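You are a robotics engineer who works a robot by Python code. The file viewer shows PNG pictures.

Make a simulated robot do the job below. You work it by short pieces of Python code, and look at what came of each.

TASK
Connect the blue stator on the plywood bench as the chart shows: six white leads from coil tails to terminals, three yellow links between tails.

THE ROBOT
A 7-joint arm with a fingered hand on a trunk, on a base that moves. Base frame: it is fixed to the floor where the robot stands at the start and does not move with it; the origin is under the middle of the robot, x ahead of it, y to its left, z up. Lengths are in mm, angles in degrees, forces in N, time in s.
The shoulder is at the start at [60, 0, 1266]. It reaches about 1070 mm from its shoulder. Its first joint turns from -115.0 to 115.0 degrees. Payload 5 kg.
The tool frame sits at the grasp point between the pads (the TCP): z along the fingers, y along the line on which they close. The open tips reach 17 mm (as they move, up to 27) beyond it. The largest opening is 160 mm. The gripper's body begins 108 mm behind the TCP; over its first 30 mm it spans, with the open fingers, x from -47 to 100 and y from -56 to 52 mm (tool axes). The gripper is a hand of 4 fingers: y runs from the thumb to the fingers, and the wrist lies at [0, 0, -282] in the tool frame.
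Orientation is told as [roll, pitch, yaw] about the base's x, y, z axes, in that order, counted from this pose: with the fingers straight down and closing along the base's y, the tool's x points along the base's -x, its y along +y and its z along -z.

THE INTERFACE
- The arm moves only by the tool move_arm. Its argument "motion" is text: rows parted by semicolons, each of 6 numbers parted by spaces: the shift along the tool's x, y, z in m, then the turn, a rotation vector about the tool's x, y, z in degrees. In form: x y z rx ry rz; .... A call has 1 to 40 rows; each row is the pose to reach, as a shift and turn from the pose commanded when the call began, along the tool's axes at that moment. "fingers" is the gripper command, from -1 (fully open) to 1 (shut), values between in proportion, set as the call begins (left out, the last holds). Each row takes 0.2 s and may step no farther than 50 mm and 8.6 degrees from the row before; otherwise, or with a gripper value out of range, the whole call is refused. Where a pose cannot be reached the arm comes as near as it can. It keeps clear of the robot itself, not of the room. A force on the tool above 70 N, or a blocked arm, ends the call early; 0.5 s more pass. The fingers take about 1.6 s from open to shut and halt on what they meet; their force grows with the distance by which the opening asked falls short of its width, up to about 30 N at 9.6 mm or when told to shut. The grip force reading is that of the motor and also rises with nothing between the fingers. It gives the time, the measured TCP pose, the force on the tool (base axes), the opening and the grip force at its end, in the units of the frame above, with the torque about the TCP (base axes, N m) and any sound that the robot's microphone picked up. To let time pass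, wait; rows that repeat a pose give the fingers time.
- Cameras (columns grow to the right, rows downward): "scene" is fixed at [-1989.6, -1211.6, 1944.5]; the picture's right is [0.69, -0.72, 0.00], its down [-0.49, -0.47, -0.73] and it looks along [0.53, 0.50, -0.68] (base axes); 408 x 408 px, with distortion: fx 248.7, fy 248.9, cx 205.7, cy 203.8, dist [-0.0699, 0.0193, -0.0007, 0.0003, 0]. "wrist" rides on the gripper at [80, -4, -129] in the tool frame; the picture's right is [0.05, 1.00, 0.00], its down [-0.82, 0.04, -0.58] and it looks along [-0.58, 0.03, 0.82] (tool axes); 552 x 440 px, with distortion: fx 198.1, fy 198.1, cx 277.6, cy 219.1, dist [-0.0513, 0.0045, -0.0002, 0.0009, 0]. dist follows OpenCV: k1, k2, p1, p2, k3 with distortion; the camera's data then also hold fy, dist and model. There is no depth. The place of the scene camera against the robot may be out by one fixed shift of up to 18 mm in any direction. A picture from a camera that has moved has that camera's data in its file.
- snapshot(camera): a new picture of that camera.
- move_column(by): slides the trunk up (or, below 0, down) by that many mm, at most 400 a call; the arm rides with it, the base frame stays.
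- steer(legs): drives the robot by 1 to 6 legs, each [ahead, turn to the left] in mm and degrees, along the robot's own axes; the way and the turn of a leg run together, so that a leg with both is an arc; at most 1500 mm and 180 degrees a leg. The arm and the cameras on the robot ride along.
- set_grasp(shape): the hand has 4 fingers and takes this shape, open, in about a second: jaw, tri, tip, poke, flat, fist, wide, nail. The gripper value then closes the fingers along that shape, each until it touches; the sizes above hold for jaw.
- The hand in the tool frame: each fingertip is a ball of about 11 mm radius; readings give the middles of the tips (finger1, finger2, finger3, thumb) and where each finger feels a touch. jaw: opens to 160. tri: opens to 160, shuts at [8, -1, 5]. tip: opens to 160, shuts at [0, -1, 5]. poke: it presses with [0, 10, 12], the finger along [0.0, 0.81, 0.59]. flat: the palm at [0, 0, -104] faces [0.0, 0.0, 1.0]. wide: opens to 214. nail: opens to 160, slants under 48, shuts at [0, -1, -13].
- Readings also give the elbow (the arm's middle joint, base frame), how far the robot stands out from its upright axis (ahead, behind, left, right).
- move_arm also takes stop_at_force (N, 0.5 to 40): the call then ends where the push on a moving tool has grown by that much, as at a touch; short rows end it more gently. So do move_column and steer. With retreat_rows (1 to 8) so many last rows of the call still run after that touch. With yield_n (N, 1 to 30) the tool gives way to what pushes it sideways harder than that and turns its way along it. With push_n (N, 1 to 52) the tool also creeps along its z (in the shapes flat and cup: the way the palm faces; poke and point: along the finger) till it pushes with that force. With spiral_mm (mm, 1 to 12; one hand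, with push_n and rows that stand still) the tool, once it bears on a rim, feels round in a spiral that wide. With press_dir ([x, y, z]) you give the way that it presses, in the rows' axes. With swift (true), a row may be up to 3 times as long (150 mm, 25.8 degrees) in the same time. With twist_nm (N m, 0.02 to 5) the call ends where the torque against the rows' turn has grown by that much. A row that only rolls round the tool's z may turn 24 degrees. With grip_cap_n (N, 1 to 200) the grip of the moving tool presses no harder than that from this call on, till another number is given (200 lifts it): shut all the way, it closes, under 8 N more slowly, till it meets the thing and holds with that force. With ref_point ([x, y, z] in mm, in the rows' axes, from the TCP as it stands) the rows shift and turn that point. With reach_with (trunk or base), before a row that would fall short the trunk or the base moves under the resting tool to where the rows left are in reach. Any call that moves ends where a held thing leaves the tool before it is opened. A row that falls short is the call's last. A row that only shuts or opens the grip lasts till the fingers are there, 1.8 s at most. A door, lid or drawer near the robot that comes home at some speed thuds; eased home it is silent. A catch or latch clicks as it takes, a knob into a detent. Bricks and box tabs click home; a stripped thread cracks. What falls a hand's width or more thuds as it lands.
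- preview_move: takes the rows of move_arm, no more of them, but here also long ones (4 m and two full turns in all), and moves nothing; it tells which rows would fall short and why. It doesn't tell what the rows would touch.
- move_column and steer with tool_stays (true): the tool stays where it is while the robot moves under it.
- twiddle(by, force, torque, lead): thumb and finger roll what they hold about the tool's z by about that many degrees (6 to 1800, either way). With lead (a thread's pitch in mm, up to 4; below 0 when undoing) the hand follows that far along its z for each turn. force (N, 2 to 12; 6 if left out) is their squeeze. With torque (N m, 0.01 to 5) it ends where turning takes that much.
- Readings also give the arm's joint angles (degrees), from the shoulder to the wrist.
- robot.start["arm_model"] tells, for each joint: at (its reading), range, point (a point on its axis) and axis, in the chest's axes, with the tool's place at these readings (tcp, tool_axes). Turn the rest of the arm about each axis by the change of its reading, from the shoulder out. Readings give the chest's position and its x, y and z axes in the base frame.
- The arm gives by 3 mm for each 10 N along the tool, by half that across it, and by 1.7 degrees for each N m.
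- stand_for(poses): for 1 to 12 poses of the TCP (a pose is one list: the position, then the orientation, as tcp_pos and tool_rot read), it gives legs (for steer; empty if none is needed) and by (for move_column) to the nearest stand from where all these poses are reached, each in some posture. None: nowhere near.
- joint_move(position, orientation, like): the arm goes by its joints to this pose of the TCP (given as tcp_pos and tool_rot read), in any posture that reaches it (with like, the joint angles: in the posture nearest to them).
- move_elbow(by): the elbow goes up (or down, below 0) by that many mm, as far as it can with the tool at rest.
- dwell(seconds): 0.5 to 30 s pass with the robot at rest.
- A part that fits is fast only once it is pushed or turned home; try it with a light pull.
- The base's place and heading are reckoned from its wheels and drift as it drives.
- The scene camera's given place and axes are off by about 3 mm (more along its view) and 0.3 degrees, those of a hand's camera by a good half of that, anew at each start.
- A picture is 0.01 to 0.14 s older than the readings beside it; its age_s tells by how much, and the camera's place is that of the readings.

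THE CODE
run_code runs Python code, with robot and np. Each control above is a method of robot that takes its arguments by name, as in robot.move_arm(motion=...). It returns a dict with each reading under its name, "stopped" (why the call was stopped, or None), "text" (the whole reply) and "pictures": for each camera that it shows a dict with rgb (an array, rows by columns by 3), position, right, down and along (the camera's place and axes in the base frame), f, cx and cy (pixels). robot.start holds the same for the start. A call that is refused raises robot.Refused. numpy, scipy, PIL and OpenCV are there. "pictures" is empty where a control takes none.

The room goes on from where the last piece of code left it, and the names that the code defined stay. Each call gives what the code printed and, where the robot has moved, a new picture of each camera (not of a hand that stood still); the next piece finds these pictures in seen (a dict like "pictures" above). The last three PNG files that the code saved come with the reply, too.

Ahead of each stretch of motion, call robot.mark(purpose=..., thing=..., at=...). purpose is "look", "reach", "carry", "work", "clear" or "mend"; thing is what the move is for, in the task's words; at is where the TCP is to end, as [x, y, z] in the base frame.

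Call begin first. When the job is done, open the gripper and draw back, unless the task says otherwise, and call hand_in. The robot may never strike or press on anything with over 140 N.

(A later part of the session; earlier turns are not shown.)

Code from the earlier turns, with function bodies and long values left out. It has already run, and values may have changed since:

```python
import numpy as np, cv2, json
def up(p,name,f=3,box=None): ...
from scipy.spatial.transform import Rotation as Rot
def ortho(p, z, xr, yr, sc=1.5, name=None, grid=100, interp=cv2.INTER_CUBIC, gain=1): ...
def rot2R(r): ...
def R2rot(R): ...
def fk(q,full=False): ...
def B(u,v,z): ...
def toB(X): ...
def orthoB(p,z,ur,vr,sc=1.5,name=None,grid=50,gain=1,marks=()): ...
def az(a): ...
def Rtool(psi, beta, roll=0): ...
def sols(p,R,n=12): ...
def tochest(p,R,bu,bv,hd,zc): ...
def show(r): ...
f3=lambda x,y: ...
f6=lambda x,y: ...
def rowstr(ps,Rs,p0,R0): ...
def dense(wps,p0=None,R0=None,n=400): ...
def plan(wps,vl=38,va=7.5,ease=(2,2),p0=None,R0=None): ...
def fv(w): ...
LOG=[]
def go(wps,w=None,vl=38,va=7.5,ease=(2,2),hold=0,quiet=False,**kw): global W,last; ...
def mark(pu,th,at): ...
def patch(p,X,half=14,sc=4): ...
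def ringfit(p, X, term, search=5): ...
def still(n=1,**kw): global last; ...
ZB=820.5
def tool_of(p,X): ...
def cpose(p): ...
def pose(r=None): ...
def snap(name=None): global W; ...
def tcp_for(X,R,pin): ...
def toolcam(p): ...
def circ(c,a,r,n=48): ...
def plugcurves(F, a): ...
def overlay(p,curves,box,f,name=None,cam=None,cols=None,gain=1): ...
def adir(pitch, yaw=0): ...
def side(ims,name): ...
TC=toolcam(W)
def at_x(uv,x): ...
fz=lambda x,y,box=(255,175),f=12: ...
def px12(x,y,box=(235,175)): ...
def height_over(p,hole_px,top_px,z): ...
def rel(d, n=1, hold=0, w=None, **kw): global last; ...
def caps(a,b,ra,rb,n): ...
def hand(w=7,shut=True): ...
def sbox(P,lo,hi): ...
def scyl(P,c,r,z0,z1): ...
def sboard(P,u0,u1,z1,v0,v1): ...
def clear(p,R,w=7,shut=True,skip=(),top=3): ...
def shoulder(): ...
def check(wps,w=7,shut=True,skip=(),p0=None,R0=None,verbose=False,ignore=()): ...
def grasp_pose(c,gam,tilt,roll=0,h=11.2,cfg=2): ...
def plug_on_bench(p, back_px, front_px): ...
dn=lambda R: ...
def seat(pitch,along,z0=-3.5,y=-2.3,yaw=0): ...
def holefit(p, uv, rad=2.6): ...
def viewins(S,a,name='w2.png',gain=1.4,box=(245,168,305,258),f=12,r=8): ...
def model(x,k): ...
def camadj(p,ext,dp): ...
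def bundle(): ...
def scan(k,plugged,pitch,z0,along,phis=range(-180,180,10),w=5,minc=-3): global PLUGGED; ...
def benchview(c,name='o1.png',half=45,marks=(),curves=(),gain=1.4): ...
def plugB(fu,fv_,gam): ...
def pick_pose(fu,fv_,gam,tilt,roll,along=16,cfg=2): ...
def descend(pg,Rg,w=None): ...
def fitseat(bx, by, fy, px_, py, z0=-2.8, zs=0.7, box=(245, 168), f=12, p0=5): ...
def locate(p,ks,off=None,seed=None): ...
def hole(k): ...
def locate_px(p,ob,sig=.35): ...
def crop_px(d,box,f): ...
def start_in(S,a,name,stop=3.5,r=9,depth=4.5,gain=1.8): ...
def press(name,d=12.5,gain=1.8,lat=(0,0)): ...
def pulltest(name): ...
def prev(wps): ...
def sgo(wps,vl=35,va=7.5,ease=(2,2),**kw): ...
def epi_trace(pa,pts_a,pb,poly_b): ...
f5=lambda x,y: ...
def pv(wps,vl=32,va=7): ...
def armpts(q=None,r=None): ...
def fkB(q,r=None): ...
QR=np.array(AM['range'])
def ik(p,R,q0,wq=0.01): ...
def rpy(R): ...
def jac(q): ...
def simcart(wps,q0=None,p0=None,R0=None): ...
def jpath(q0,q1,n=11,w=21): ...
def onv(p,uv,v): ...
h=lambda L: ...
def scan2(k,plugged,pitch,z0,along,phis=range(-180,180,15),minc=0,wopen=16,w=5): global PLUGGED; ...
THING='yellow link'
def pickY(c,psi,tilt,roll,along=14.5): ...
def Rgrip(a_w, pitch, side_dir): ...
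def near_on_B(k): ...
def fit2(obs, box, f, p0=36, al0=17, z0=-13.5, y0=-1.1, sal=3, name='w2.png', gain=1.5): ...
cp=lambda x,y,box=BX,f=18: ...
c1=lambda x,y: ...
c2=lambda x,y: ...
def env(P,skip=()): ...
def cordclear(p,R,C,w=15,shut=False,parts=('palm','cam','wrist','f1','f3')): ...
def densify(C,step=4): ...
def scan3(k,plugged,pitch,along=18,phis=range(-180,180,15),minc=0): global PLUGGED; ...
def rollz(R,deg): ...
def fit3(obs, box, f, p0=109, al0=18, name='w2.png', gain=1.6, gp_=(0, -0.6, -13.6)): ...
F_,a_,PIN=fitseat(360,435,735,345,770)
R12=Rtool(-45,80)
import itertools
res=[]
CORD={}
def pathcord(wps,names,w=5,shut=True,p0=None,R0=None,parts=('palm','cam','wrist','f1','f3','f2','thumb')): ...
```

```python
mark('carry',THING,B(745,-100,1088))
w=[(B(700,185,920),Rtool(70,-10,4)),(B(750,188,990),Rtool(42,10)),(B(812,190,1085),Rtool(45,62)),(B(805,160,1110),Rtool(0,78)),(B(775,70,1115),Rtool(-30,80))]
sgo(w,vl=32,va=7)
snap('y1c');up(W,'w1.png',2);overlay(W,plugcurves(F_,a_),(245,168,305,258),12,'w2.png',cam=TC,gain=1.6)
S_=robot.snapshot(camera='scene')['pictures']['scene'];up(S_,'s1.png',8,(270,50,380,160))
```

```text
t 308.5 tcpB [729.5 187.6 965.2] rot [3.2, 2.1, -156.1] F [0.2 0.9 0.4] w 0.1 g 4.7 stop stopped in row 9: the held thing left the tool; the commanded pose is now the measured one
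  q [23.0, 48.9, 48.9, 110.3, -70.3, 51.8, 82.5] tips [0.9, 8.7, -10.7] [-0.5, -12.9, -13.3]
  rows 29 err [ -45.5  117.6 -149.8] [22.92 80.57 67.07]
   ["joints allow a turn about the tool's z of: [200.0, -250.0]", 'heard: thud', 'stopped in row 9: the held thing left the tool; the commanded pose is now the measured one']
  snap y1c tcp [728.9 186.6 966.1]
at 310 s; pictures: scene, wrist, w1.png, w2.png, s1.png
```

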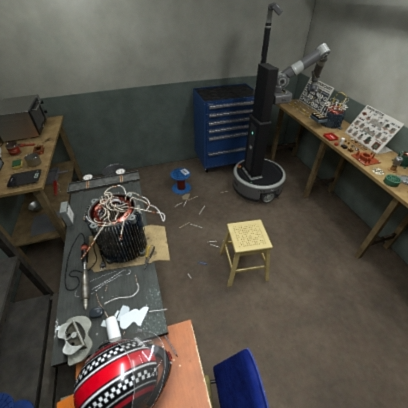

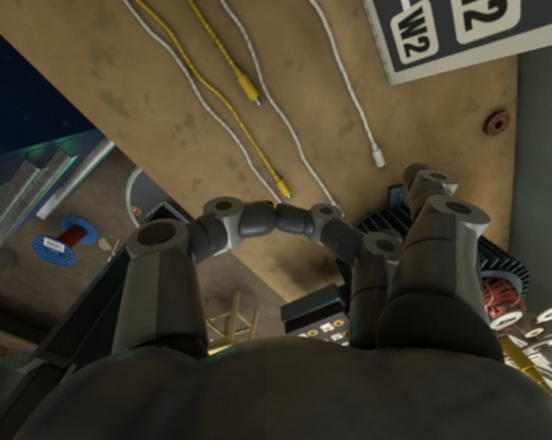

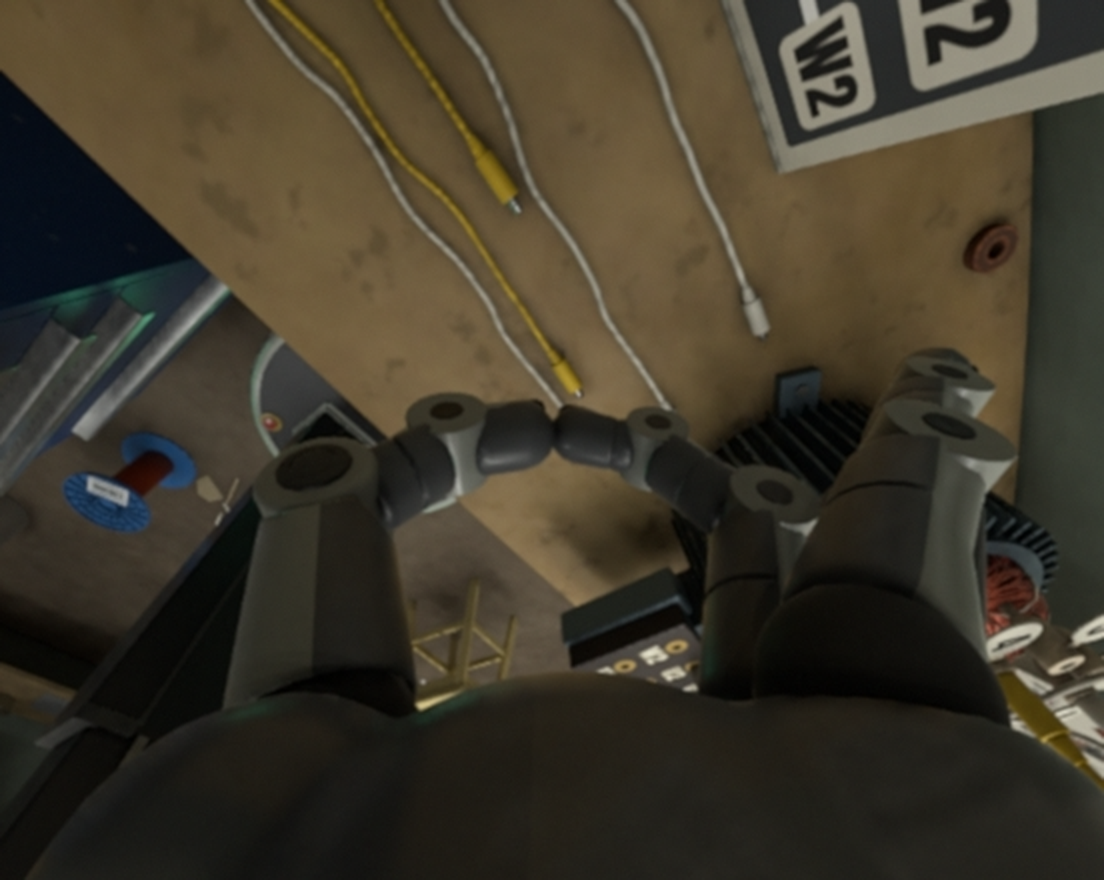

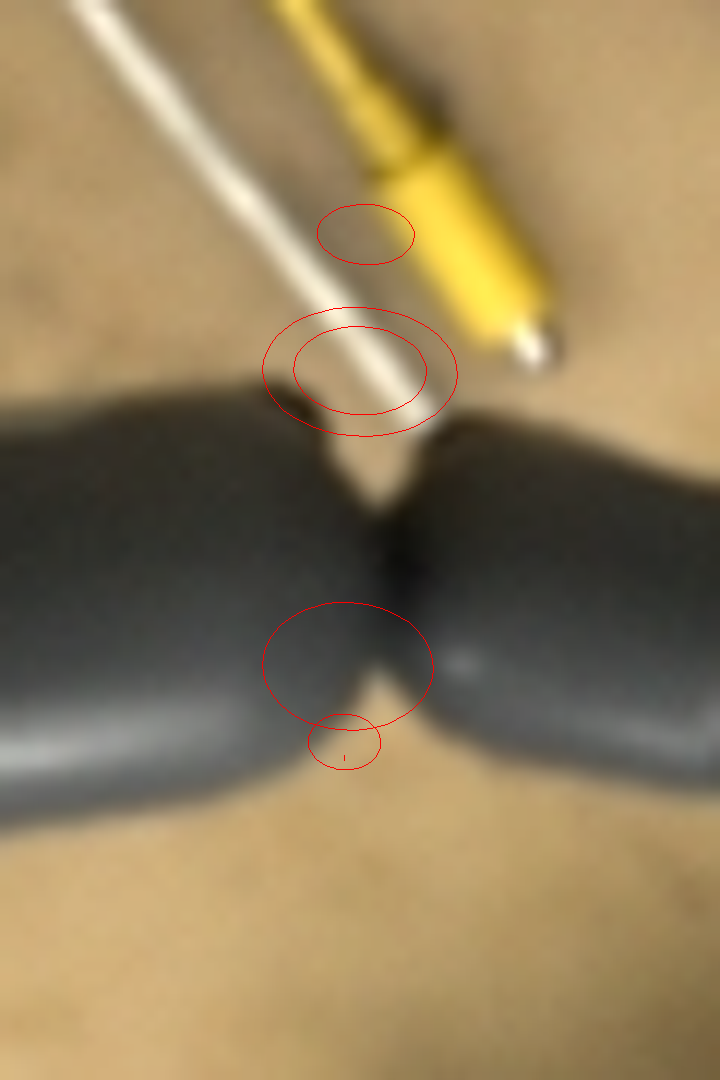

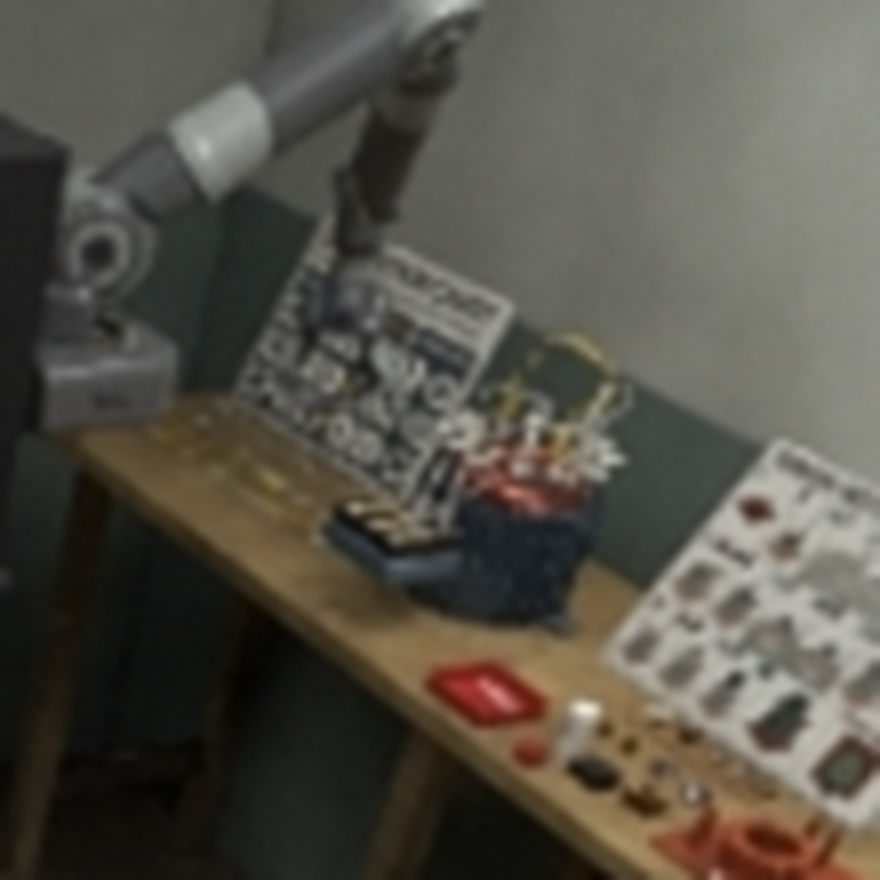

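```python
def desc(l):
    R=globals().get('rot2R')
    return l
def Rof(l):
    R0=np.array([[-1,0,0],[0,1,0],[0,0,-1.]]);r,p,y=l['tool_rot']
    return Rot.from_euler('xyz',[r,p,y],degrees=True).as_matrix()@R0
for l in LOG:
    if l['time']>50:
        R=Rof(l);zb=toB(R[:,2]);xb=toB(R[:,0])
        print(round(l['time'],1),toB(l['tcp_pos']).round(0),'z az/tilt',round(np.degrees(np.arctan2(zb[1],zb[0]))),round(np.degrees(np.arccos(-zb[2]))),'x az',round(np.degrees(np.arctan2(xb[1],xb[0]))),'w',l['width'],'g',l['grip_force'],np.round(l['joint angles']).astype(int).tolist())
```

```text
0.] z az/tilt 124 24 x az -51 w 20.8 g 0.1 [35, 72, 49, 112, 139, -43, 16]
124.3 [625. 203. 823.] z az/tilt 124 24 x az -51 w 21.0 g 0.1 [35, 73, 49, 111, 138, -42, 16]
125.0 [625. 203. 823.] z az/tilt 124 24 x az -51 w 21.1 g 0.1 [35, 73, 49, 111, 138, -42, 16]
126.8 [622. 202. 825.] z az/tilt 125 24 x az -52 w 2.9 g 7.1 [35, 73, 48, 111, 138, -42, 17]
128.3 [626. 193. 864.] z az/tilt 123 24 x az -51 w 2.7 g 3.3 [38, 69, 52, 114, 142, -46, 15]
134.8 [ 901. -109. 1131.] z az/tilt 62 78 x az 62 w 1.6 g 3.6 [70, 112, 112, 70, 159, -84, -139]
138.8 [ 893. -109. 1064.] z az/tilt 54 74 x az 53 w 1.6 g 3.6 [78, 112, 98, 80, 153, -66, -146]
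140.7 [ 893. -111. 1046.] z az/tilt 54 74 x az 53 w 1.6 g 3.4 [78, 112, 96, 79, 155, -65, -148]
141.4 [ 894. -111. 1046.] z az/tilt 54 74 x az 53 w 0.7 g 13.5 [78, 112, 96, 79, 155, -65, -148]
143.3 [ 893. -111. 1039.] z az/tilt 54 75 x az 53 w 0.1 g 30.3 [78, 111, 95, 79, 156, -64, -151]
144.2 [ 893. -111. 1039.] z az/tilt 54 75 x az 53 w 0.1 g 29.8 [78, 111, 95, 79, 156, -64, -150]
145.1 [ 893. -111. 1039.] z az/tilt 54 74 x az 53 w 0.1 g 30.1 [78, 112, 96, 79, 155, -65, -149]
146.0 [ 894. -109. 1040.] z az/tilt 54 74 x az 53 w 19.7 g 0.1 [78, 111, 95, 79, 156, -64, -150]
148.0 [ 866. -144. 1187.] z az/tilt 50 66 x az 50 w 21.6 g 0.0 [82, 100, 105, 88, 148, -70, -125]
150.0 [ 797.  -91. 1222.] z az/tilt 10 62 x az 10 w 20.9 g 0.1 [99, 72, 97, 133, 73, -36, -29]
154.8 [ 639.  129. 1095.] z az/tilt 0 6 x az 90 w 20.9 g 0.1 [22, 12, 36, 128, -26, 44, 13]
156.9 [645. 126. 871.] z az/tilt -64 21 x az 93 w 20.8 g 0.0 [-21, 45, 3, 124, -75, 29, 77]
158.0 [648. 122. 832.] z az/tilt -65 22 x az 93 w 20.8 g 0.0 [-23, 51, 0, 121, -78, 26, 83]
159.3 [645. 125. 823.] z az/tilt -66 22 x az 92 w 20.7 g 0.1 [-24, 52, 0, 120, -78, 26, 85]
161.4 [646. 124. 824.] z az/tilt -65 22 x az 92 w 5.1 g 6.7 [-24, 52, -1, 120, -79, 26, 86]
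162.9 [644. 120. 860.] z az/tilt -65 21 x az 93 w 4.8 g 7.3 [-21, 46, 2, 123, -75, 28, 78]
169.1 [ 683. -124. 1038.] z az/tilt 20 76 x az 20 w 2.9 g 3.3 [85, 54, 31, 136, 84, 61, -115]
172.5 [ 702. -122.  972.] z az/tilt 28 88 x az 26 w 2.9 g 2.8 [84, 75, 29, 117, 62, 69, -114]
174.2 [ 697. -126.  964.] z az/tilt 28 88 x az 25 w 2.8 g 3.3 [84, 76, 28, 116, 60, 70, -114]
176.0 [ 689. -132.  964.] z az/tilt 28 82 x az 28 w 2.4 g 2.8 [83, 71, 27, 120, 64, 66, -112]
176.8 [ 689. -132.  964.] z az/tilt 28 82 x az 28 w 2.1 g 13.7 [83, 71, 27, 120, 64, 66, -112]
179.1 [ 685. -131.  953.] z az/tilt 28 82 x az 28 w 0.0 g 5.3 [83, 72, 26, 118, 64, 66, -112]
180.4 [ 689. -131.  962.] z az/tilt 28 82 x az 29 w 17.8 g 0.1 [83, 71, 26, 119, 64, 66, -112]
181.5 [ 697. -128.  964.] z az/tilt 28 76 x az 28 w 18.5 g 0.2 [80, 66, 26, 122, 70, 61, -110]
183.0 [ 697. -127.  964.] z az/tilt 28 76 x az 28 w 4.5 g 25.1 [80, 66, 26, 122, 70, 61, -110]
184.8 [ 695. -128.  958.] z az/tilt 28 76 x az 28 w 4.5 g 25.4 [80, 67, 26, 121, 70, 61, -110]
185.7 [ 695. -128.  959.] z az/tilt 28 76 x az 28 w 4.4 g 24.7 [80, 67, 26, 122, 70, 61, -110]
186.6 [ 696. -129.  960.] z az/tilt 28 76 x az 28 w 3.8 g 25.2 [80, 66, 26, 121, 70, 61, -110]
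187.9 [ 697. -129.  961.] z az/tilt 28 76 x az 28 w 20.2 g 0.0 [80, 66, 26, 121, 70, 61, -110]
189.9 [ 651. -152. 1055.] z az/tilt 22 55 x az 22 w 19.8 g 0.1 [76, 31, 24, 137, 78, 48, -86]
195.2 [669. 147. 866.] z az/tilt 110 12 x az -68 w 19.8 g 0.0 [3, 47, 9, 115, 7, 25, 143]
199.3 [615. 131. 825.] z az/tilt 119 12 x az -69 w 19.8 g 0.1 [5, 51, 10, 121, 8, 17, 144]
201.3 [612. 175. 835.] z az/tilt 92 20 x az -88 w 19.8 g 0.1 [17, 52, 22, 125, 22, 7, 150]
202.5 [618. 175. 833.] z az/tilt 117 20 x az -63 w 19.8 g 0.0 [10, 53, 17, 118, 8, 23, 136]
204.1 [614. 178. 822.] z az/tilt 116 20 x az -63 w 18.8 g 0.1 [10, 55, 17, 117, 8, 22, 135]
206.3 [615. 179. 821.] z az/tilt 116 20 x az -63 w 5.9 g 7.6 [10, 55, 17, 117, 9, 22, 135]
207.9 [619. 172. 860.] z az/tilt 118 20 x az -63 w 4.8 g 3.3 [10, 49, 16, 118, 8, 27, 135]
215.0 [ 762. -165. 1101.] z az/tilt 15 76 x az 14 w 2.6 g 3.0 [61, 40, 16, 129, 93, 73, -103]
217.6 [ 771. -145. 1060.] z az/tilt -12 83 x az -11 w 3.2 g 2.7 [50, 53, 22, 138, 128, 102, -142]
219.3 [ 773. -144. 1045.] z az/tilt -12 83 x az -11 w 3.2 g 2.9 [50, 55, 22, 137, 127, 103, -143]
220.0 [ 773. -144. 1045.] z az/tilt -12 83 x az -11 w 2.6 g 13.4 [50, 55, 22, 137, 127, 103, -143]
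221.9 [ 773. -143. 1038.] z az/tilt -12 84 x az -12 w 1.3 g 29.8 [50, 57, 22, 136, 126, 105, -144]
223.0 [ 773. -143. 1038.] z az/tilt -12 83 x az -11 w 1.3 g 29.5 [50, 56, 22, 136, 126, 104, -144]
224.9 [ 773. -143. 1038.] z az/tilt -12 83 x az -12 w 20.3 g 0.1 [50, 57, 22, 136, 126, 104, -144]
228.0 [ 692. -128. 1162.] z az/tilt 34 35 x az 35 w 20.4 g 0.0 [46, 12, 8, 122, 34, 53, -31]
232.0 [ 634. -239.  865.] z az/tilt 171 20 x az -30 w 19.3 g 0.0 [18, 59, -17, 90, -6, 61, 66]
233.1 [ 638. -238.  832.] z az/tilt 171 20 x az -31 w 19.3 g 0.1 [19, 63, -17, 88, -5, 59, 67]
234.5 [ 637. -236.  822.] z az/tilt 171 20 x az -31 w 18.5 g 0.0 [19, 64, -17, 88, -4, 58, 68]
236.6 [ 636. -238.  822.] z az/tilt 173 20 x az -32 w 5.4 g 6.7 [18, 64, -17, 88, -4, 57, 68]
238.3 [ 636. -240.  862.] z az/tilt 169 20 x az -31 w 4.2 g 2.9 [19, 60, -18, 89, -6, 62, 66]
240.8 [ 536. -231.  824.] z az/tilt 153 18 x az -19 w 3.0 g 3.1 [30, 56, -12, 106, 0, 43, 52]
242.3 [ 536. -231.  824.] z az/tilt 153 18 x az -19 w 16.3 g 0.0 [30, 56, -12, 106, 0, 43, 52]
244.9 [ 534. -236.  820.] z az/tilt -64 14 x az -10 w 19.4 g 0.1 [32, 50, -6, 131, 13, -15, 60]
246.9 [ 539. -242.  783.] z az/tilt -59 13 x az -11 w 19.4 g 0.0 [36, 56, -4, 126, 12, -17, 61]
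247.8 [ 538. -241.  784.] z az/tilt -60 13 x az -11 w 8.4 g 20.1 [36, 55, -4, 127, 12, -17, 61]
253.6 [ 805. -169. 1130.] z az/tilt -48 54 x az -48 w 7.5 g 20.4 [10, 24, 4, 124, 82, -43, 62]
257.2 [ 808. -168. 1061.] z az/tilt -48 54 x az -48 w 7.5 g 20.2 [10, 33, 4, 124, 73, -47, 75]
259.2 [ 812. -169. 1045.] z az/tilt -48 54 x az -48 w 7.5 g 19.9 [10, 35, 4, 123, 71, -48, 78]
261.3 [ 811. -170. 1035.] z az/tilt -48 54 x az -48 w 6.6 g 25.7 [10, 37, 3, 123, 70, -49, 80]
262.2 [ 810. -171. 1037.] z az/tilt -48 54 x az -48 w 5.7 g 25.0 [10, 36, 3, 123, 70, -49, 79]
263.5 [ 811. -168. 1037.] z az/tilt -48 54 x az -48 w 19.4 g 0.0 [10, 36, 3, 123, 70, -49, 79]
265.3 [ 801. -162. 1143.] z az/tilt -40 48 x az -40 w 19.2 g 0.0 [13, 18, 3, 125, 81, -27, 45]
269.8 [ 768. -274.  938.] z az/tilt 65 42 x az 64 w 19.1 g 0.1 [78, 82, 60, 69, -45, 76, -30]
274.6 [ 826. -228.  855.] z az/tilt 97 34 x az -88 w 16.8 g 0.0 [40, 91, 22, 27, -30, 105, 109]
276.8 [ 842. -207.  835.] z az/tilt 92 32 x az -91 w 16.8 g 0.0 [40, 89, 24, 34, -26, 93, 117]
277.8 [ 839. -207.  835.] z az/tilt 96 32 x az -92 w 17.1 g 0.0 [40, 89, 22, 32, -27, 96, 117]
279.1 [ 839. -206.  835.] z az/tilt 96 32 x az -92 w 6.8 g 19.8 [40, 89, 22, 32, -27, 96, 117]
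286.4 [ 840.  -33. 1126.] z az/tilt -95 19 x az 85 w 6.5 g 19.9 [25, 43, 40, 82, -73, 88, 6]
290.0 [ 840.  -27. 1052.] z az/tilt -95 17 x az 85 w 6.5 g 19.6 [26, 49, 40, 85, -74, 80, 13]
291.3 [ 840.  -27. 1038.] z az/tilt -94 17 x az 85 w 6.6 g 19.8 [26, 50, 40, 86, -74, 79, 14]
293.3 [ 839.  -26. 1031.] z az/tilt -94 17 x az 85 w 6.9 g 24.6 [25, 50, 39, 86, -74, 78, 15]
294.2 [ 839.  -25. 1030.] z az/tilt -95 17 x az 85 w 6.3 g 24.8 [25, 50, 39, 85, -74, 78, 15]
295.5 [ 839.  -25. 1031.] z az/tilt -96 17 x az 85 w 23.1 g 0.1 [25, 50, 39, 85, -74, 79, 14]
297.4 [ 833.   59. 1076.] z az/tilt -79 14 x az 87 w 22.0 g 0.1 [23, 45, 44, 89, -72, 78, 19]
300.0 [673. 195. 869.] z az/tilt -70 21 x az 88 w 20.5 g 0.0 [1, 57, 36, 112, -93, 62, 74]
301.0 [672. 194. 834.] z az/tilt -70 21 x az 87 w 20.5 g 0.0 [-1, 61, 33, 110, -95, 60, 77]
302.5 [671. 194. 822.] z az/tilt -71 21 x az 87 w 20.1 g 0.0 [-1, 62, 33, 109, -96, 60, 78]
304.9 [674. 195. 824.] z az/tilt -68 21 x az 87 w 4.8 g 7.3 [-2, 62, 32, 110, -97, 59, 80]
306.4 [674. 191. 862.] z az/tilt -71 21 x az 87 w 3.9 g 2.5 [0, 58, 34, 111, -92, 61, 75]
308.5 [729. 188. 965.] z az/tilt -3 4 x az 53 w 0.1 g 4.7 [23, 49, 49, 110, -70, 52, 82]
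at 310 s; pictures: none, as the robot has not moved
```

```python
for l in LOG:
    if 8<l['time']<122 and l['width']<9:
        R=Rof(l);zb=toB(R[:,2]);xb=toB(R[:,0])
        print(round(l['time'],1),toB(l['tcp_pos']).round(0),'z az/tilt',round(np.degrees(np.arctan2(zb[1],zb[0]))),round(np.degrees(np.arccos(-zb[2]))),'x az',round(np.degrees(np.arctan2(xb[1],xb[0]))),'w',l['width'],'g',l['grip_force'],l.get('touch'))
orthoB(W,ZB+4,(640,900),(30,400),3,'o1.png',grid=20,gain=1.4)
```

```text
13.0 [ 584. -245.  839.] z az/tilt 14 2 x az 90 w 3.7 g 4.9 [None, [0.3, 1.7, 12.4], None, [-0.6, -8.4, 10.3]]
22.9 [ 582. -250.  819.] z az/tilt -1 3 x az 90 w 5.2 g 4.7 [[30.8, 108.5, 6.2], [0.0, 3.7, -8.9], [-30.2, 110.4, 6.0], [-0.1, -8.7, -7.6]]
24.4 [ 580. -250.  849.] z az/tilt 0 3 x az 90 w 5.2 g 4.7 [None, [-0.5, 3.4, -9.1], None, [-0.2, -7.2, -9.4]]
28.8 [ 646. -127.  993.] z az/tilt 45 90 x az 50 w 4.2 g 5.3 [None, [1.8, 4.3, -2.6], None, [2.0, -6.8, -3.1]]
30.2 [ 646. -131.  974.] z az/tilt 45 90 x az 45 w 4.2 g 4.9 [None, [2.3, 3.7, -2.8], None, [2.2, -6.8, -2.4]]
30.7 [ 642. -130.  970.] z az/tilt 45 90 x az 45 w 4.2 g 4.7 [None, [1.5, 4.5, -2.8], None, [1.9, -6.9, -1.9]]
32.6 [ 644. -129.  960.] z az/tilt 45 90 x az 42 w 4.1 g 4.7 [None, [-3.4, 5.0, -1.4], None, [-3.9, -7.6, -2.2]]
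33.7 [ 644. -129.  960.] z az/tilt 45 90 x az 45 w 2.2 g 18.0 [None, [-2.8, 3.6, -0.6], None, [-2.6, -7.5, -2.0]]
35.7 [ 643. -131.  956.] z az/tilt 45 90 x az 34 w 2.0 g 17.6 [None, [-1.6, 5.3, -1.3], None, [-2.3, -6.9, -1.5]]
39.6 [ 652. -124.  966.] z az/tilt 45 90 x az -80 w 7.3 g 25.1 [None, [-0.4, 4.6, -11.0], None, [-1.0, -7.9, -11.7]]
41.8 [ 651. -125.  961.] z az/tilt 44 90 x az -77 w 5.1 g 25.4 [None, [-0.1, 4.9, -11.1], None, [-1.1, -6.5, -11.0]]
42.9 [ 652. -125.  961.] z az/tilt 45 90 x az -52 w 5.0 g 24.8 [None, [1.0, 5.0, -10.6], None, [-0.5, -7.0, -10.6]]
43.6 [ 651. -125.  963.] z az/tilt 45 90 x az -59 w 5.0 g 25.2 [None, [0.8, 4.9, -11.1], None, [-0.7, -6.4, -10.9]]
57.8 [582. 151. 823.] z az/tilt 115 35 x az -62 w 5.6 g 4.5 [None, [3.1, 5.6, -6.4], None, [4.9, -8.2, -4.8]]
58.7 [582. 151. 824.] z az/tilt 115 35 x az -62 w 3.0 g 19.5 [None, [-1.0, 3.8, -3.3], None, [-0.2, -8.1, -4.3]]
60.4 [592. 146. 866.] z az/tilt 116 35 x az -62 w 2.1 g 8.7 [None, [-0.7, 4.0, -4.7], None, [-0.8, -7.4, -3.6]]
67.8 [ 839. -159. 1078.] z az/tilt 75 57 x az 74 w 0.8 g 9.0 [None, [3.3, 4.2, -0.9], None, [1.8, -7.1, -2.3]]
69.3 [ 839. -159. 1057.] z az/tilt 76 78 x az 78 w 0.9 g 9.0 [None, [2.4, 3.8, -1.0], None, [2.8, -6.8, -2.2]]
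71.6 [ 841. -159. 1044.] z az/tilt 76 78 x az 78 w 0.9 g 19.1 [None, [1.1, 3.4, -0.4], None, [0.8, -8.1, -1.4]]
73.5 [ 842. -160. 1035.] z az/tilt 76 78 x az 79 w 0.3 g 29.6 [None, [2.1, 4.7, -2.0], None, [3.0, -9.1, -1.2]]
74.8 [ 842. -161. 1035.] z az/tilt 76 78 x az 78 w 0.0 g 28.1 [None, [2.2, 4.2, -0.9], None, [3.4, -7.5, -1.4]]
87.0 [616. 114. 824.] z az/tilt -65 22 x az 90 w 4.3 g 7.9 [[33.4, 100.3, 8.3], [-1.4, 4.0, -2.5], None, [0.0, -7.4, -3.9]]
88.4 [614. 106. 862.] z az/tilt -67 21 x az 90 w 4.2 g 7.1 [None, [-1.0, 4.1, -2.2], None, [-0.3, -6.7, -2.2]]
93.3 [ 683.  -92. 1028.] z az/tilt 20 76 x az 21 w 4.2 g 7.5 [None, [-2.0, 4.4, -2.8], None, [-1.0, -7.6, -1.8]]
94.8 [691. -89. 972.] z az/tilt 21 81 x az 20 w 4.2 g 7.1 [None, [-1.9, 4.3, -3.3], None, [-0.7, -8.0, -1.7]]
96.7 [691. -90. 963.] z az/tilt 21 81 x az 20 w 4.1 g 6.6 [None, [-0.1, 4.9, -2.9], None, [1.6, -8.4, -2.5]]
97.3 [691. -90. 963.] z az/tilt 21 81 x az 20 w 1.9 g 30.2 [None, [0.9, 2.7, -2.1], None, [0.1, -7.8, -1.5]]
99.6 [691. -92. 955.] z az/tilt 21 81 x az 23 w 0.1 g 29.7 [None, [-1.1, 2.8, -1.9], [-33.2, 28.8, -100.2], [-1.2, -7.9, -1.3]]
103.2 [697. -88. 961.] z az/tilt 15 72 x az 15 w 5.8 g 24.9 [None, [-0.9, 5.2, -12.2], None, [1.4, -6.4, -12.0]]
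105.0 [697. -88. 954.] z az/tilt 15 72 x az 15 w 5.8 g 24.9 [None, [-0.4, 5.4, -12.1], None, [0.5, -8.2, -12.4]]
106.2 [697. -89. 958.] z az/tilt 15 72 x az 14 w 4.9 g 24.9 [None, [0.0, 4.8, -11.8], None, [0.2, -7.2, -12.9]]
107.3 [699. -89. 962.] z az/tilt 15 72 x az 14 w 4.9 g 25.5 [None, [0.2, 5.3, -12.0], None, [0.0, -6.8, -12.0]]
108.1 [699. -88. 968.] z az/tilt 15 72 x az 15 w 4.9 g 25.4 [None, [-0.5, 4.1, -11.3], None, [0.4, -7.1, -12.3]]
110.5 [697. -89. 955.] z az/tilt 15 72 x az 15 w 5.5 g 25.1 [None, [0.4, 5.0, -11.5], None, [0.0, -7.5, -11.8]]
111.6 [699. -89. 956.] z az/tilt 15 72 x az 15 w 5.3 g 25.7 [None, [-0.2, 5.4, -11.5], None, [0.1, -6.6, -11.4]]
at 310 s; pictures: o1.png
```

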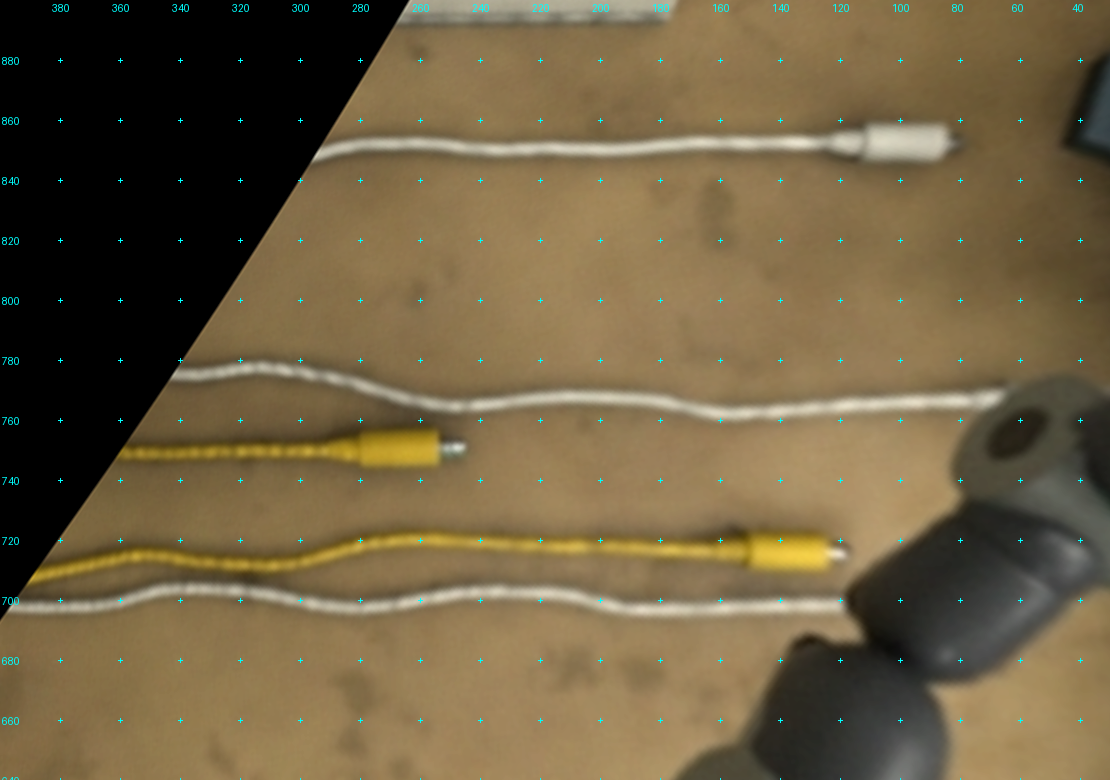

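```python
pg,Rg=pick_pose(716,126,-90,20,7.5,14.5);print(toB(pg))
w=[(pg+B(6,14,42),Rg)]
check(w,20,False);print(pv(w))
mark('mend',THING,w[0][0])
sgo(w,w=20,vl=28,va=7)
snap('y1h2');up(W,'w1.png',2)
benchview((716,140),curves=plugB(716,126,-90))
```

```text
[717.85513079 139.47393957 823.64883726]
n 14 wrist dist 511 528 min at 0 [(43.6, 'thumb', 'bench', 13), (56.4, 'f1', 'chart', 13), (64.2, 'f3', 'stator', 0), (75.8, 'f3', 'tags', 0), (85.8, 'f3', 'coil', 0)]
(8, 'every row is in reach')
t 313.4 tcpB [725.3 152.9 865.1] rot [7.8, -19.8, -122.0] F [-1.1 -0.1  0. ] w 20.3 g 0.0 stop None
  q [3.9, 57.9, 32.5, 106.3, -90.5, 59.4, 65.8] tips [-0.7, 19.4, -12.8] [0.1, -23.7, -14.7]
  rows 8 err [ 1.4 -0.6 -0.5] [0.11 0.13 0.16]
   ["joints allow a turn about the tool's z of: [100.0, -230.0]"]
  snap y1h2 tcp [725.  151.9 865.2]
at 313 s; pictures: scene, wrist, w1.png, o1.png
```

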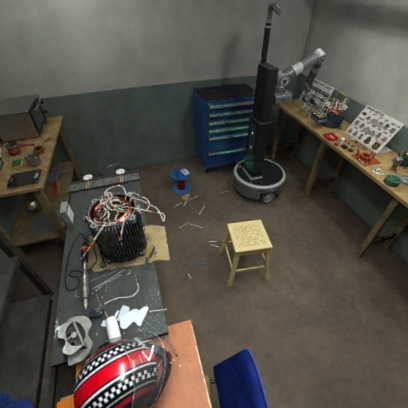

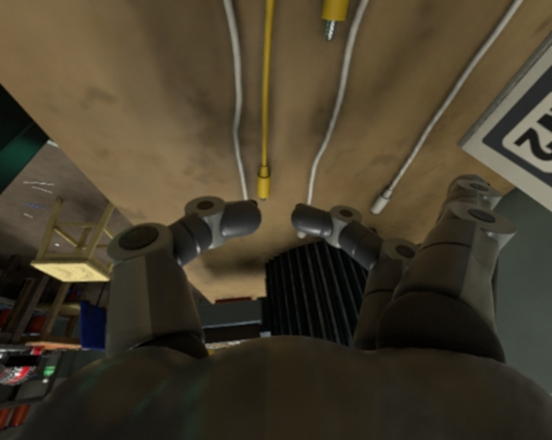

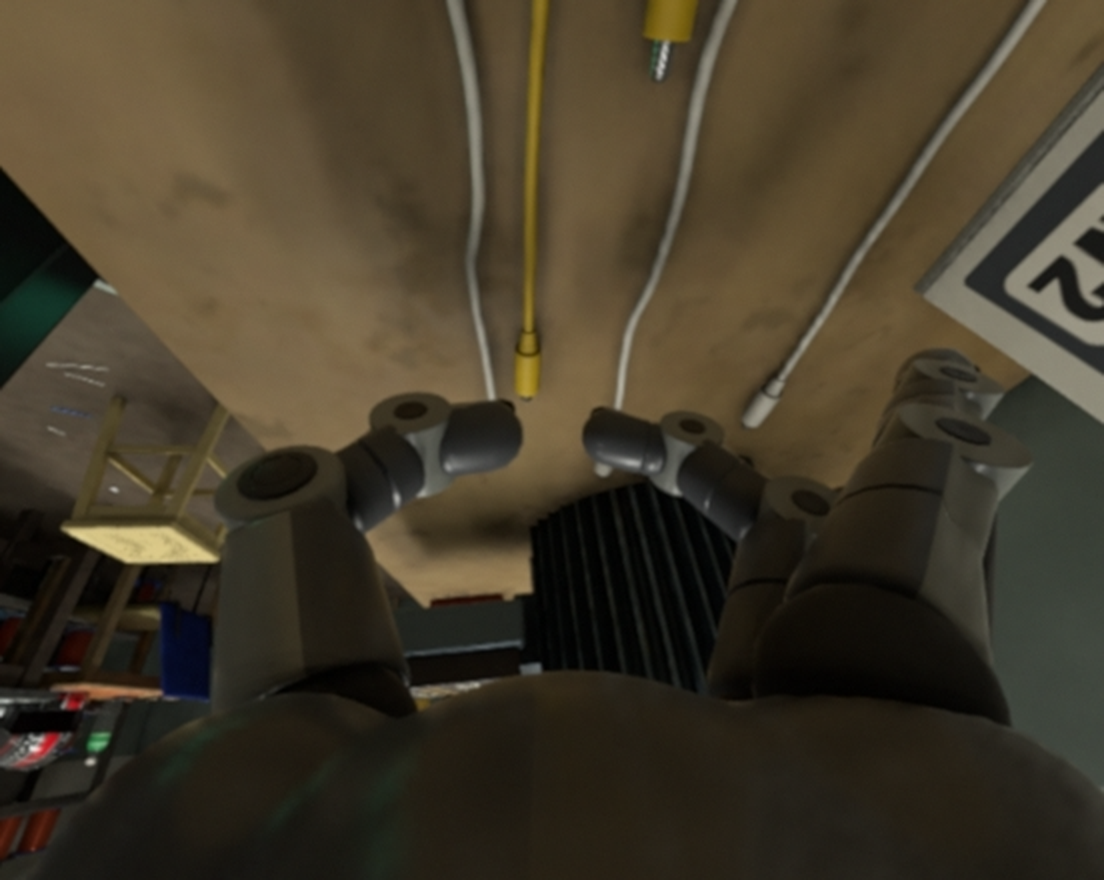

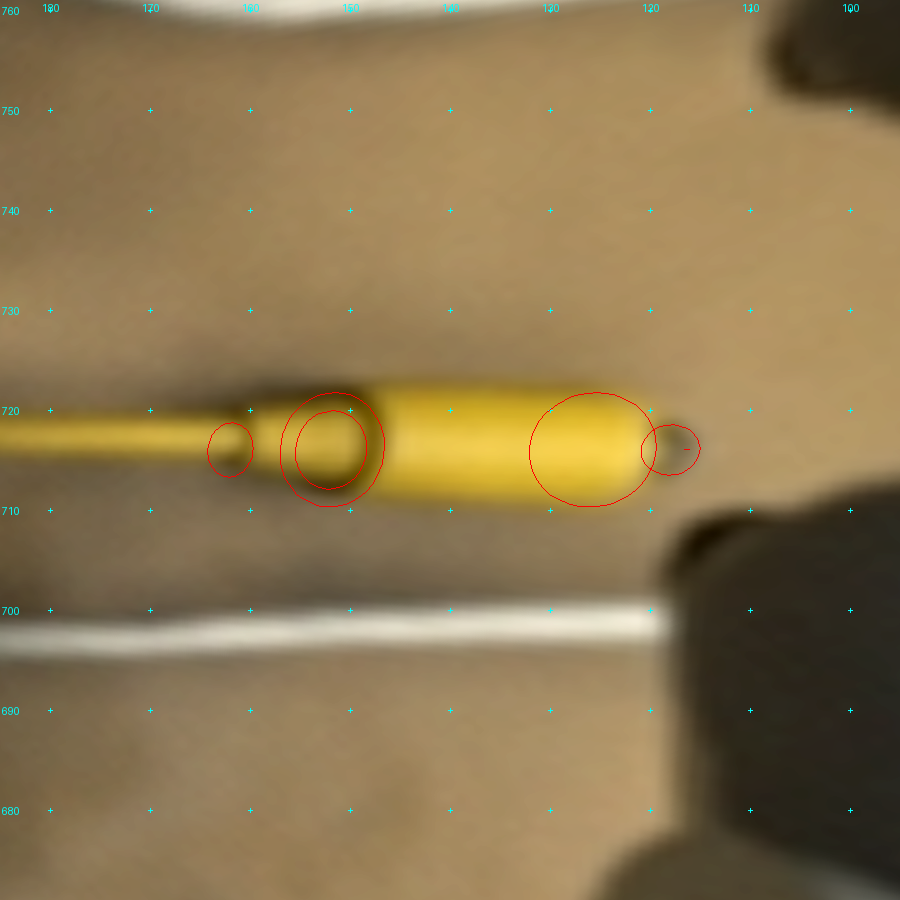

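```python
pg,Rg=pick_pose(716.4,125.5,-91.5,20,7.5,14.5);print(toB(pg))
mark('mend',THING,pg)
go([(B(728.3,167,834),Rg)],vl=16,ease=(1,1),quiet=True)
go([(B(728.3,166,824.6),Rg),(B(721,151,824.4),Rg),(pg+[0,0,0.8],Rg),(pg+[0,0,-5],Rg)],vl=4.5,ease=(0,0),stop_at_force=4)
snap('y1d2');overlay(W,plugB(716.4,125.5,-91.5),(225,150,335,260),8,'w2.png',gain=1.6)
```

```text
[718.6072017  138.92076072 823.64883726]
   ["joints allow a turn about the tool's z of: [100.0, -240.0]"]
t 317.3 tcpB [717.9 139.2 824.7] rot [8.2, -19.7, -123.7] F [0.5 0.7 1.3] w 19.8 g 0.1 stop stopped in row 10: the force on the tool changed by as much as was asked; the commanded pose now lies on the row's line, as far along as the tool got
  q [3.7, 62.0, 30.2, 106.1, -94.4, 56.7, 71.8] tips [-0.7, 19.4, -12.8] [-0.1, -22.0, -13.7]
  rows 10 err [-0.7  0.3  6.1] [-0.02 -0.24  0.1 ]
   ["joints allow a turn about the tool's z of: [100.0, -240.0]", "stopped in row 10: the force on the tool changed by as much as was asked; the commanded pose now lies on the row's line, as far along as the tool got"]
  snap y1d2 tcp [717.5 140.2 824.6]
at 317 s; pictures: scene, wrist, w2.png
```

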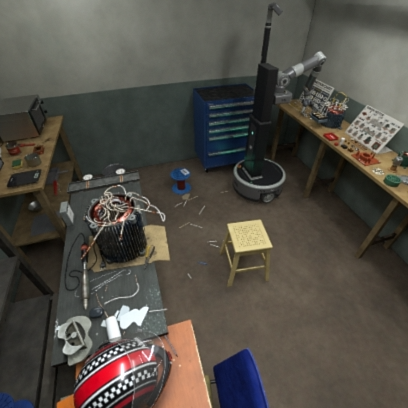

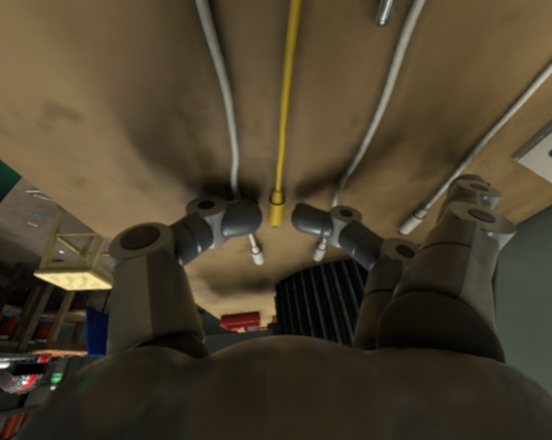

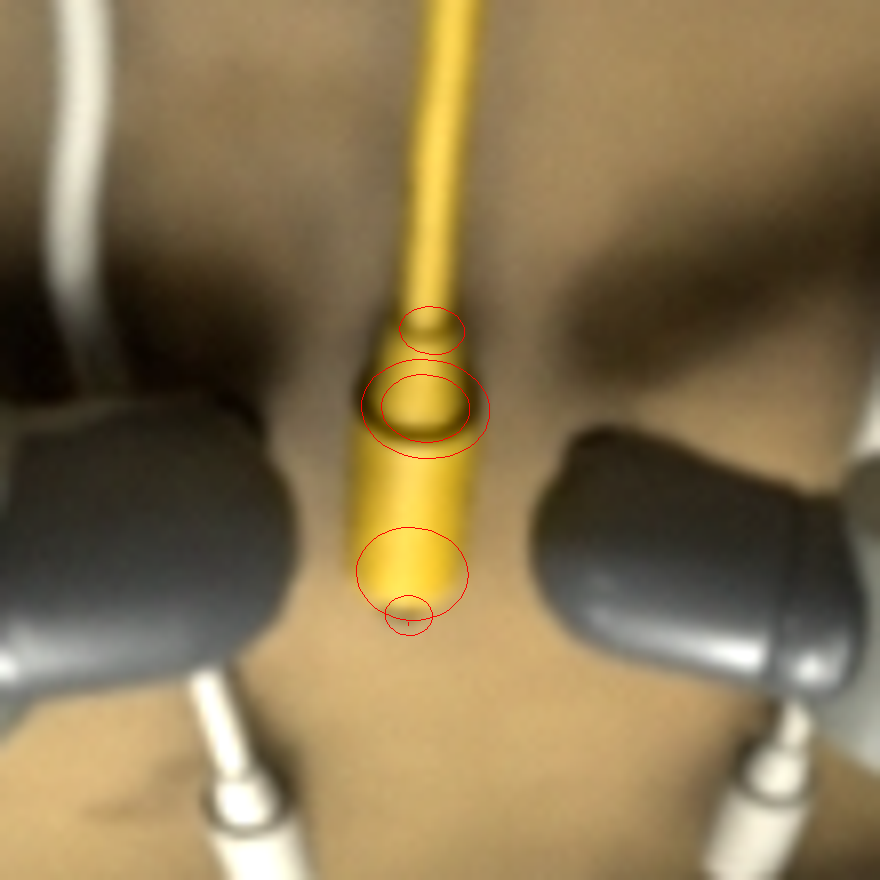

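```python
mark('mend',THING,pg+[0,0,40])
still(3,fingers=1,push_n=4,press_dir=dn(Rg),grip_cap_n=7)
rel(B(0,0,40),5,fingers=1,grip_cap_n=14)
snap('y1l2');overlay(W,[],(245,168,305,258),12,'w2.png',gain=1.6)
```

```text
t 319.9 tcpB [718.1 140.1 826. ] rot [8.7, -19.5, -123.7] F [-1.  -1.1  5.9] w 1.4 g 6.7 stop None
  q [3.7, 61.8, 30.0, 106.4, -95.0, 56.2, 72.7] tips [0.1, 10.9, -11.0] [-0.3, -15.6, -13.6]
   ['touch: [[33.5, 101.9, 8.8], [1.5, 3.5, -2.5], -, [0.2, -8.0, -1.2]]']
t 321.4 tcpB [717.5 138.9 863.7] rot [8.3, -19.4, -123.6] F [0.1 0.2 0. ] w 0.9 g 14.0 stop None
  q [5.1, 57.0, 31.9, 108.5, -90.8, 57.7, 68.4] tips [0.1, 10.9, -11.0] [-0.3, -15.6, -13.6]
   ['touch: [-, [-0.2, 4.2, -1.6], -, [0.2, -7.8, -1.2]]']
  snap y1l2 tcp [717.2 139.6 864.7]
at 321 s; pictures: scene, wrist, w2.png
```

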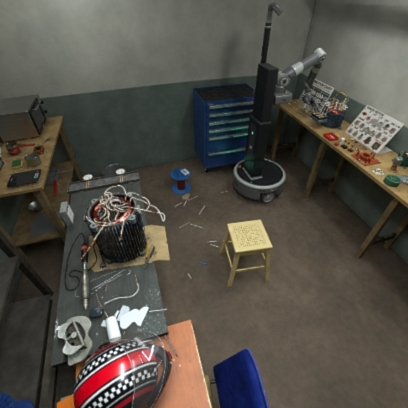

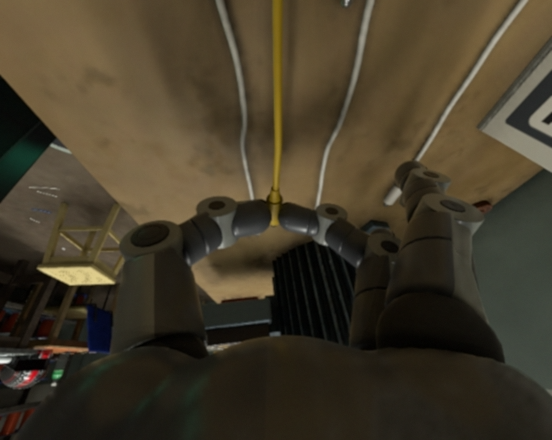

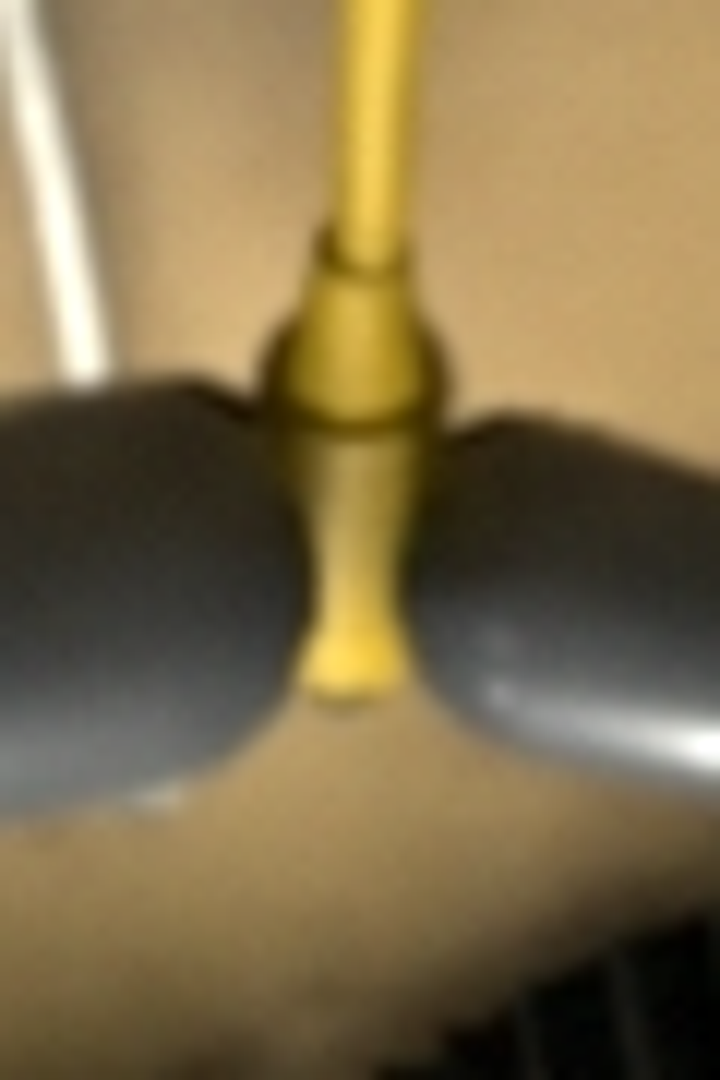

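```python
F_,a_,PIN=fitseat(355,430,703,np.nan,np.nan,z0=-1.4,p0=20)
w=[(B(735,175,930),Rtool(75,-8,4)),(B(765,190,1000),Rtool(52,15)),(B(812,190,1085),Rtool(45,62)),(B(805,160,1110),Rtool(0,72)),(B(775,70,1115),Rtool(-30,72))]
Q,em=simcart(w+[(B(745,-100,1088),Rtool(-45,72))]);print(em,np.abs(np.diff(Q,axis=0)).max(),Q[-1].round(),Q[:,3].max());check(w);print(pv(w,28,6))
```

```text
seat pitch,along,z0,y,yaw [15.7 13.5 -1.4 -3.   0.7] res [ 0.  0. -0.]
0.02668205097438467 7.455201000659002 [  26.   41.   34.  138.   81. -102.  103.] 139.90577931620146
n 58 wrist dist 341 537 min at 45 [(45.5, 'f1', 'bench', 0), (55.8, 'f3', 'tags', 56), (64.2, 'f3', 'tails', 56), (78.8, 'f1', 'chart', 0), (79.7, 'f3', 'plug4', 50)]
(31, 'every row is in reach')
at 321 s; pictures: scene, wrist
```

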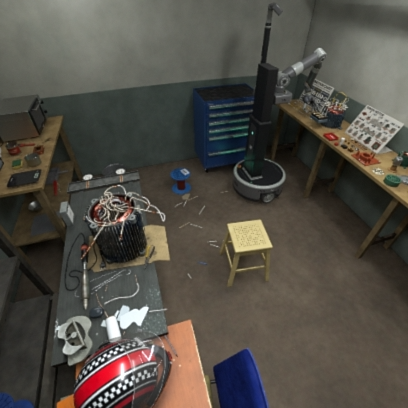

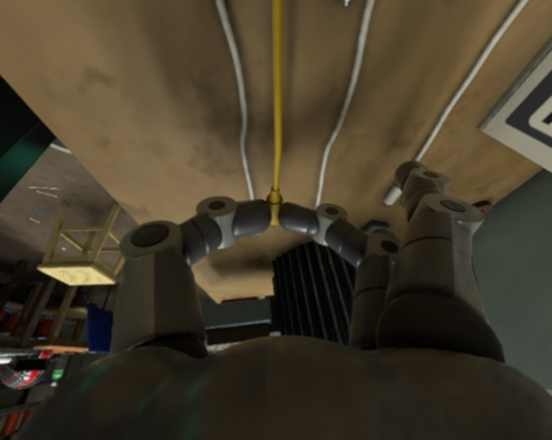

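```python
mark('carry',THING,B(745,-100,1088))
sgo(w,vl=26,va=5.5)
snap('y1c');up(W,'w1.png',2);overlay(W,plugcurves(F_,a_),(245,168,305,258),12,'w2.png',cam=TC,gain=1.6)
S_=robot.snapshot(camera='scene')['pictures']['scene'];up(S_,'s1.png',8,(270,50,380,160))
```

```text
t 328.7 tcpB [ 776.5   69.5 1112.2] rot [-0.1, 72.1, 120.3] F [-0.  1.  1.] w 0.5 g 13.5 stop None
  q [13.6, 40.8, 41.9, 136.0, 86.1, -103.8, 97.7] tips [0.1, 10.9, -11.0] [-0.3, -15.6, -13.6]
  rows 34 err [ 1.5 -0.5 -2.8] [-0.07 -0.08 -0.1 ]
   ['touch: [-, [1.2, 4.4, -0.9], -, [0.9, -8.1, -0.7]]', "joints allow a turn about the tool's z of: [70.0, -270.0]"]
  snap y1c tcp [ 774.7   72.5 1113.4]
at 330 s; pictures: scene, wrist, w1.png, w2.png, s1.png
```

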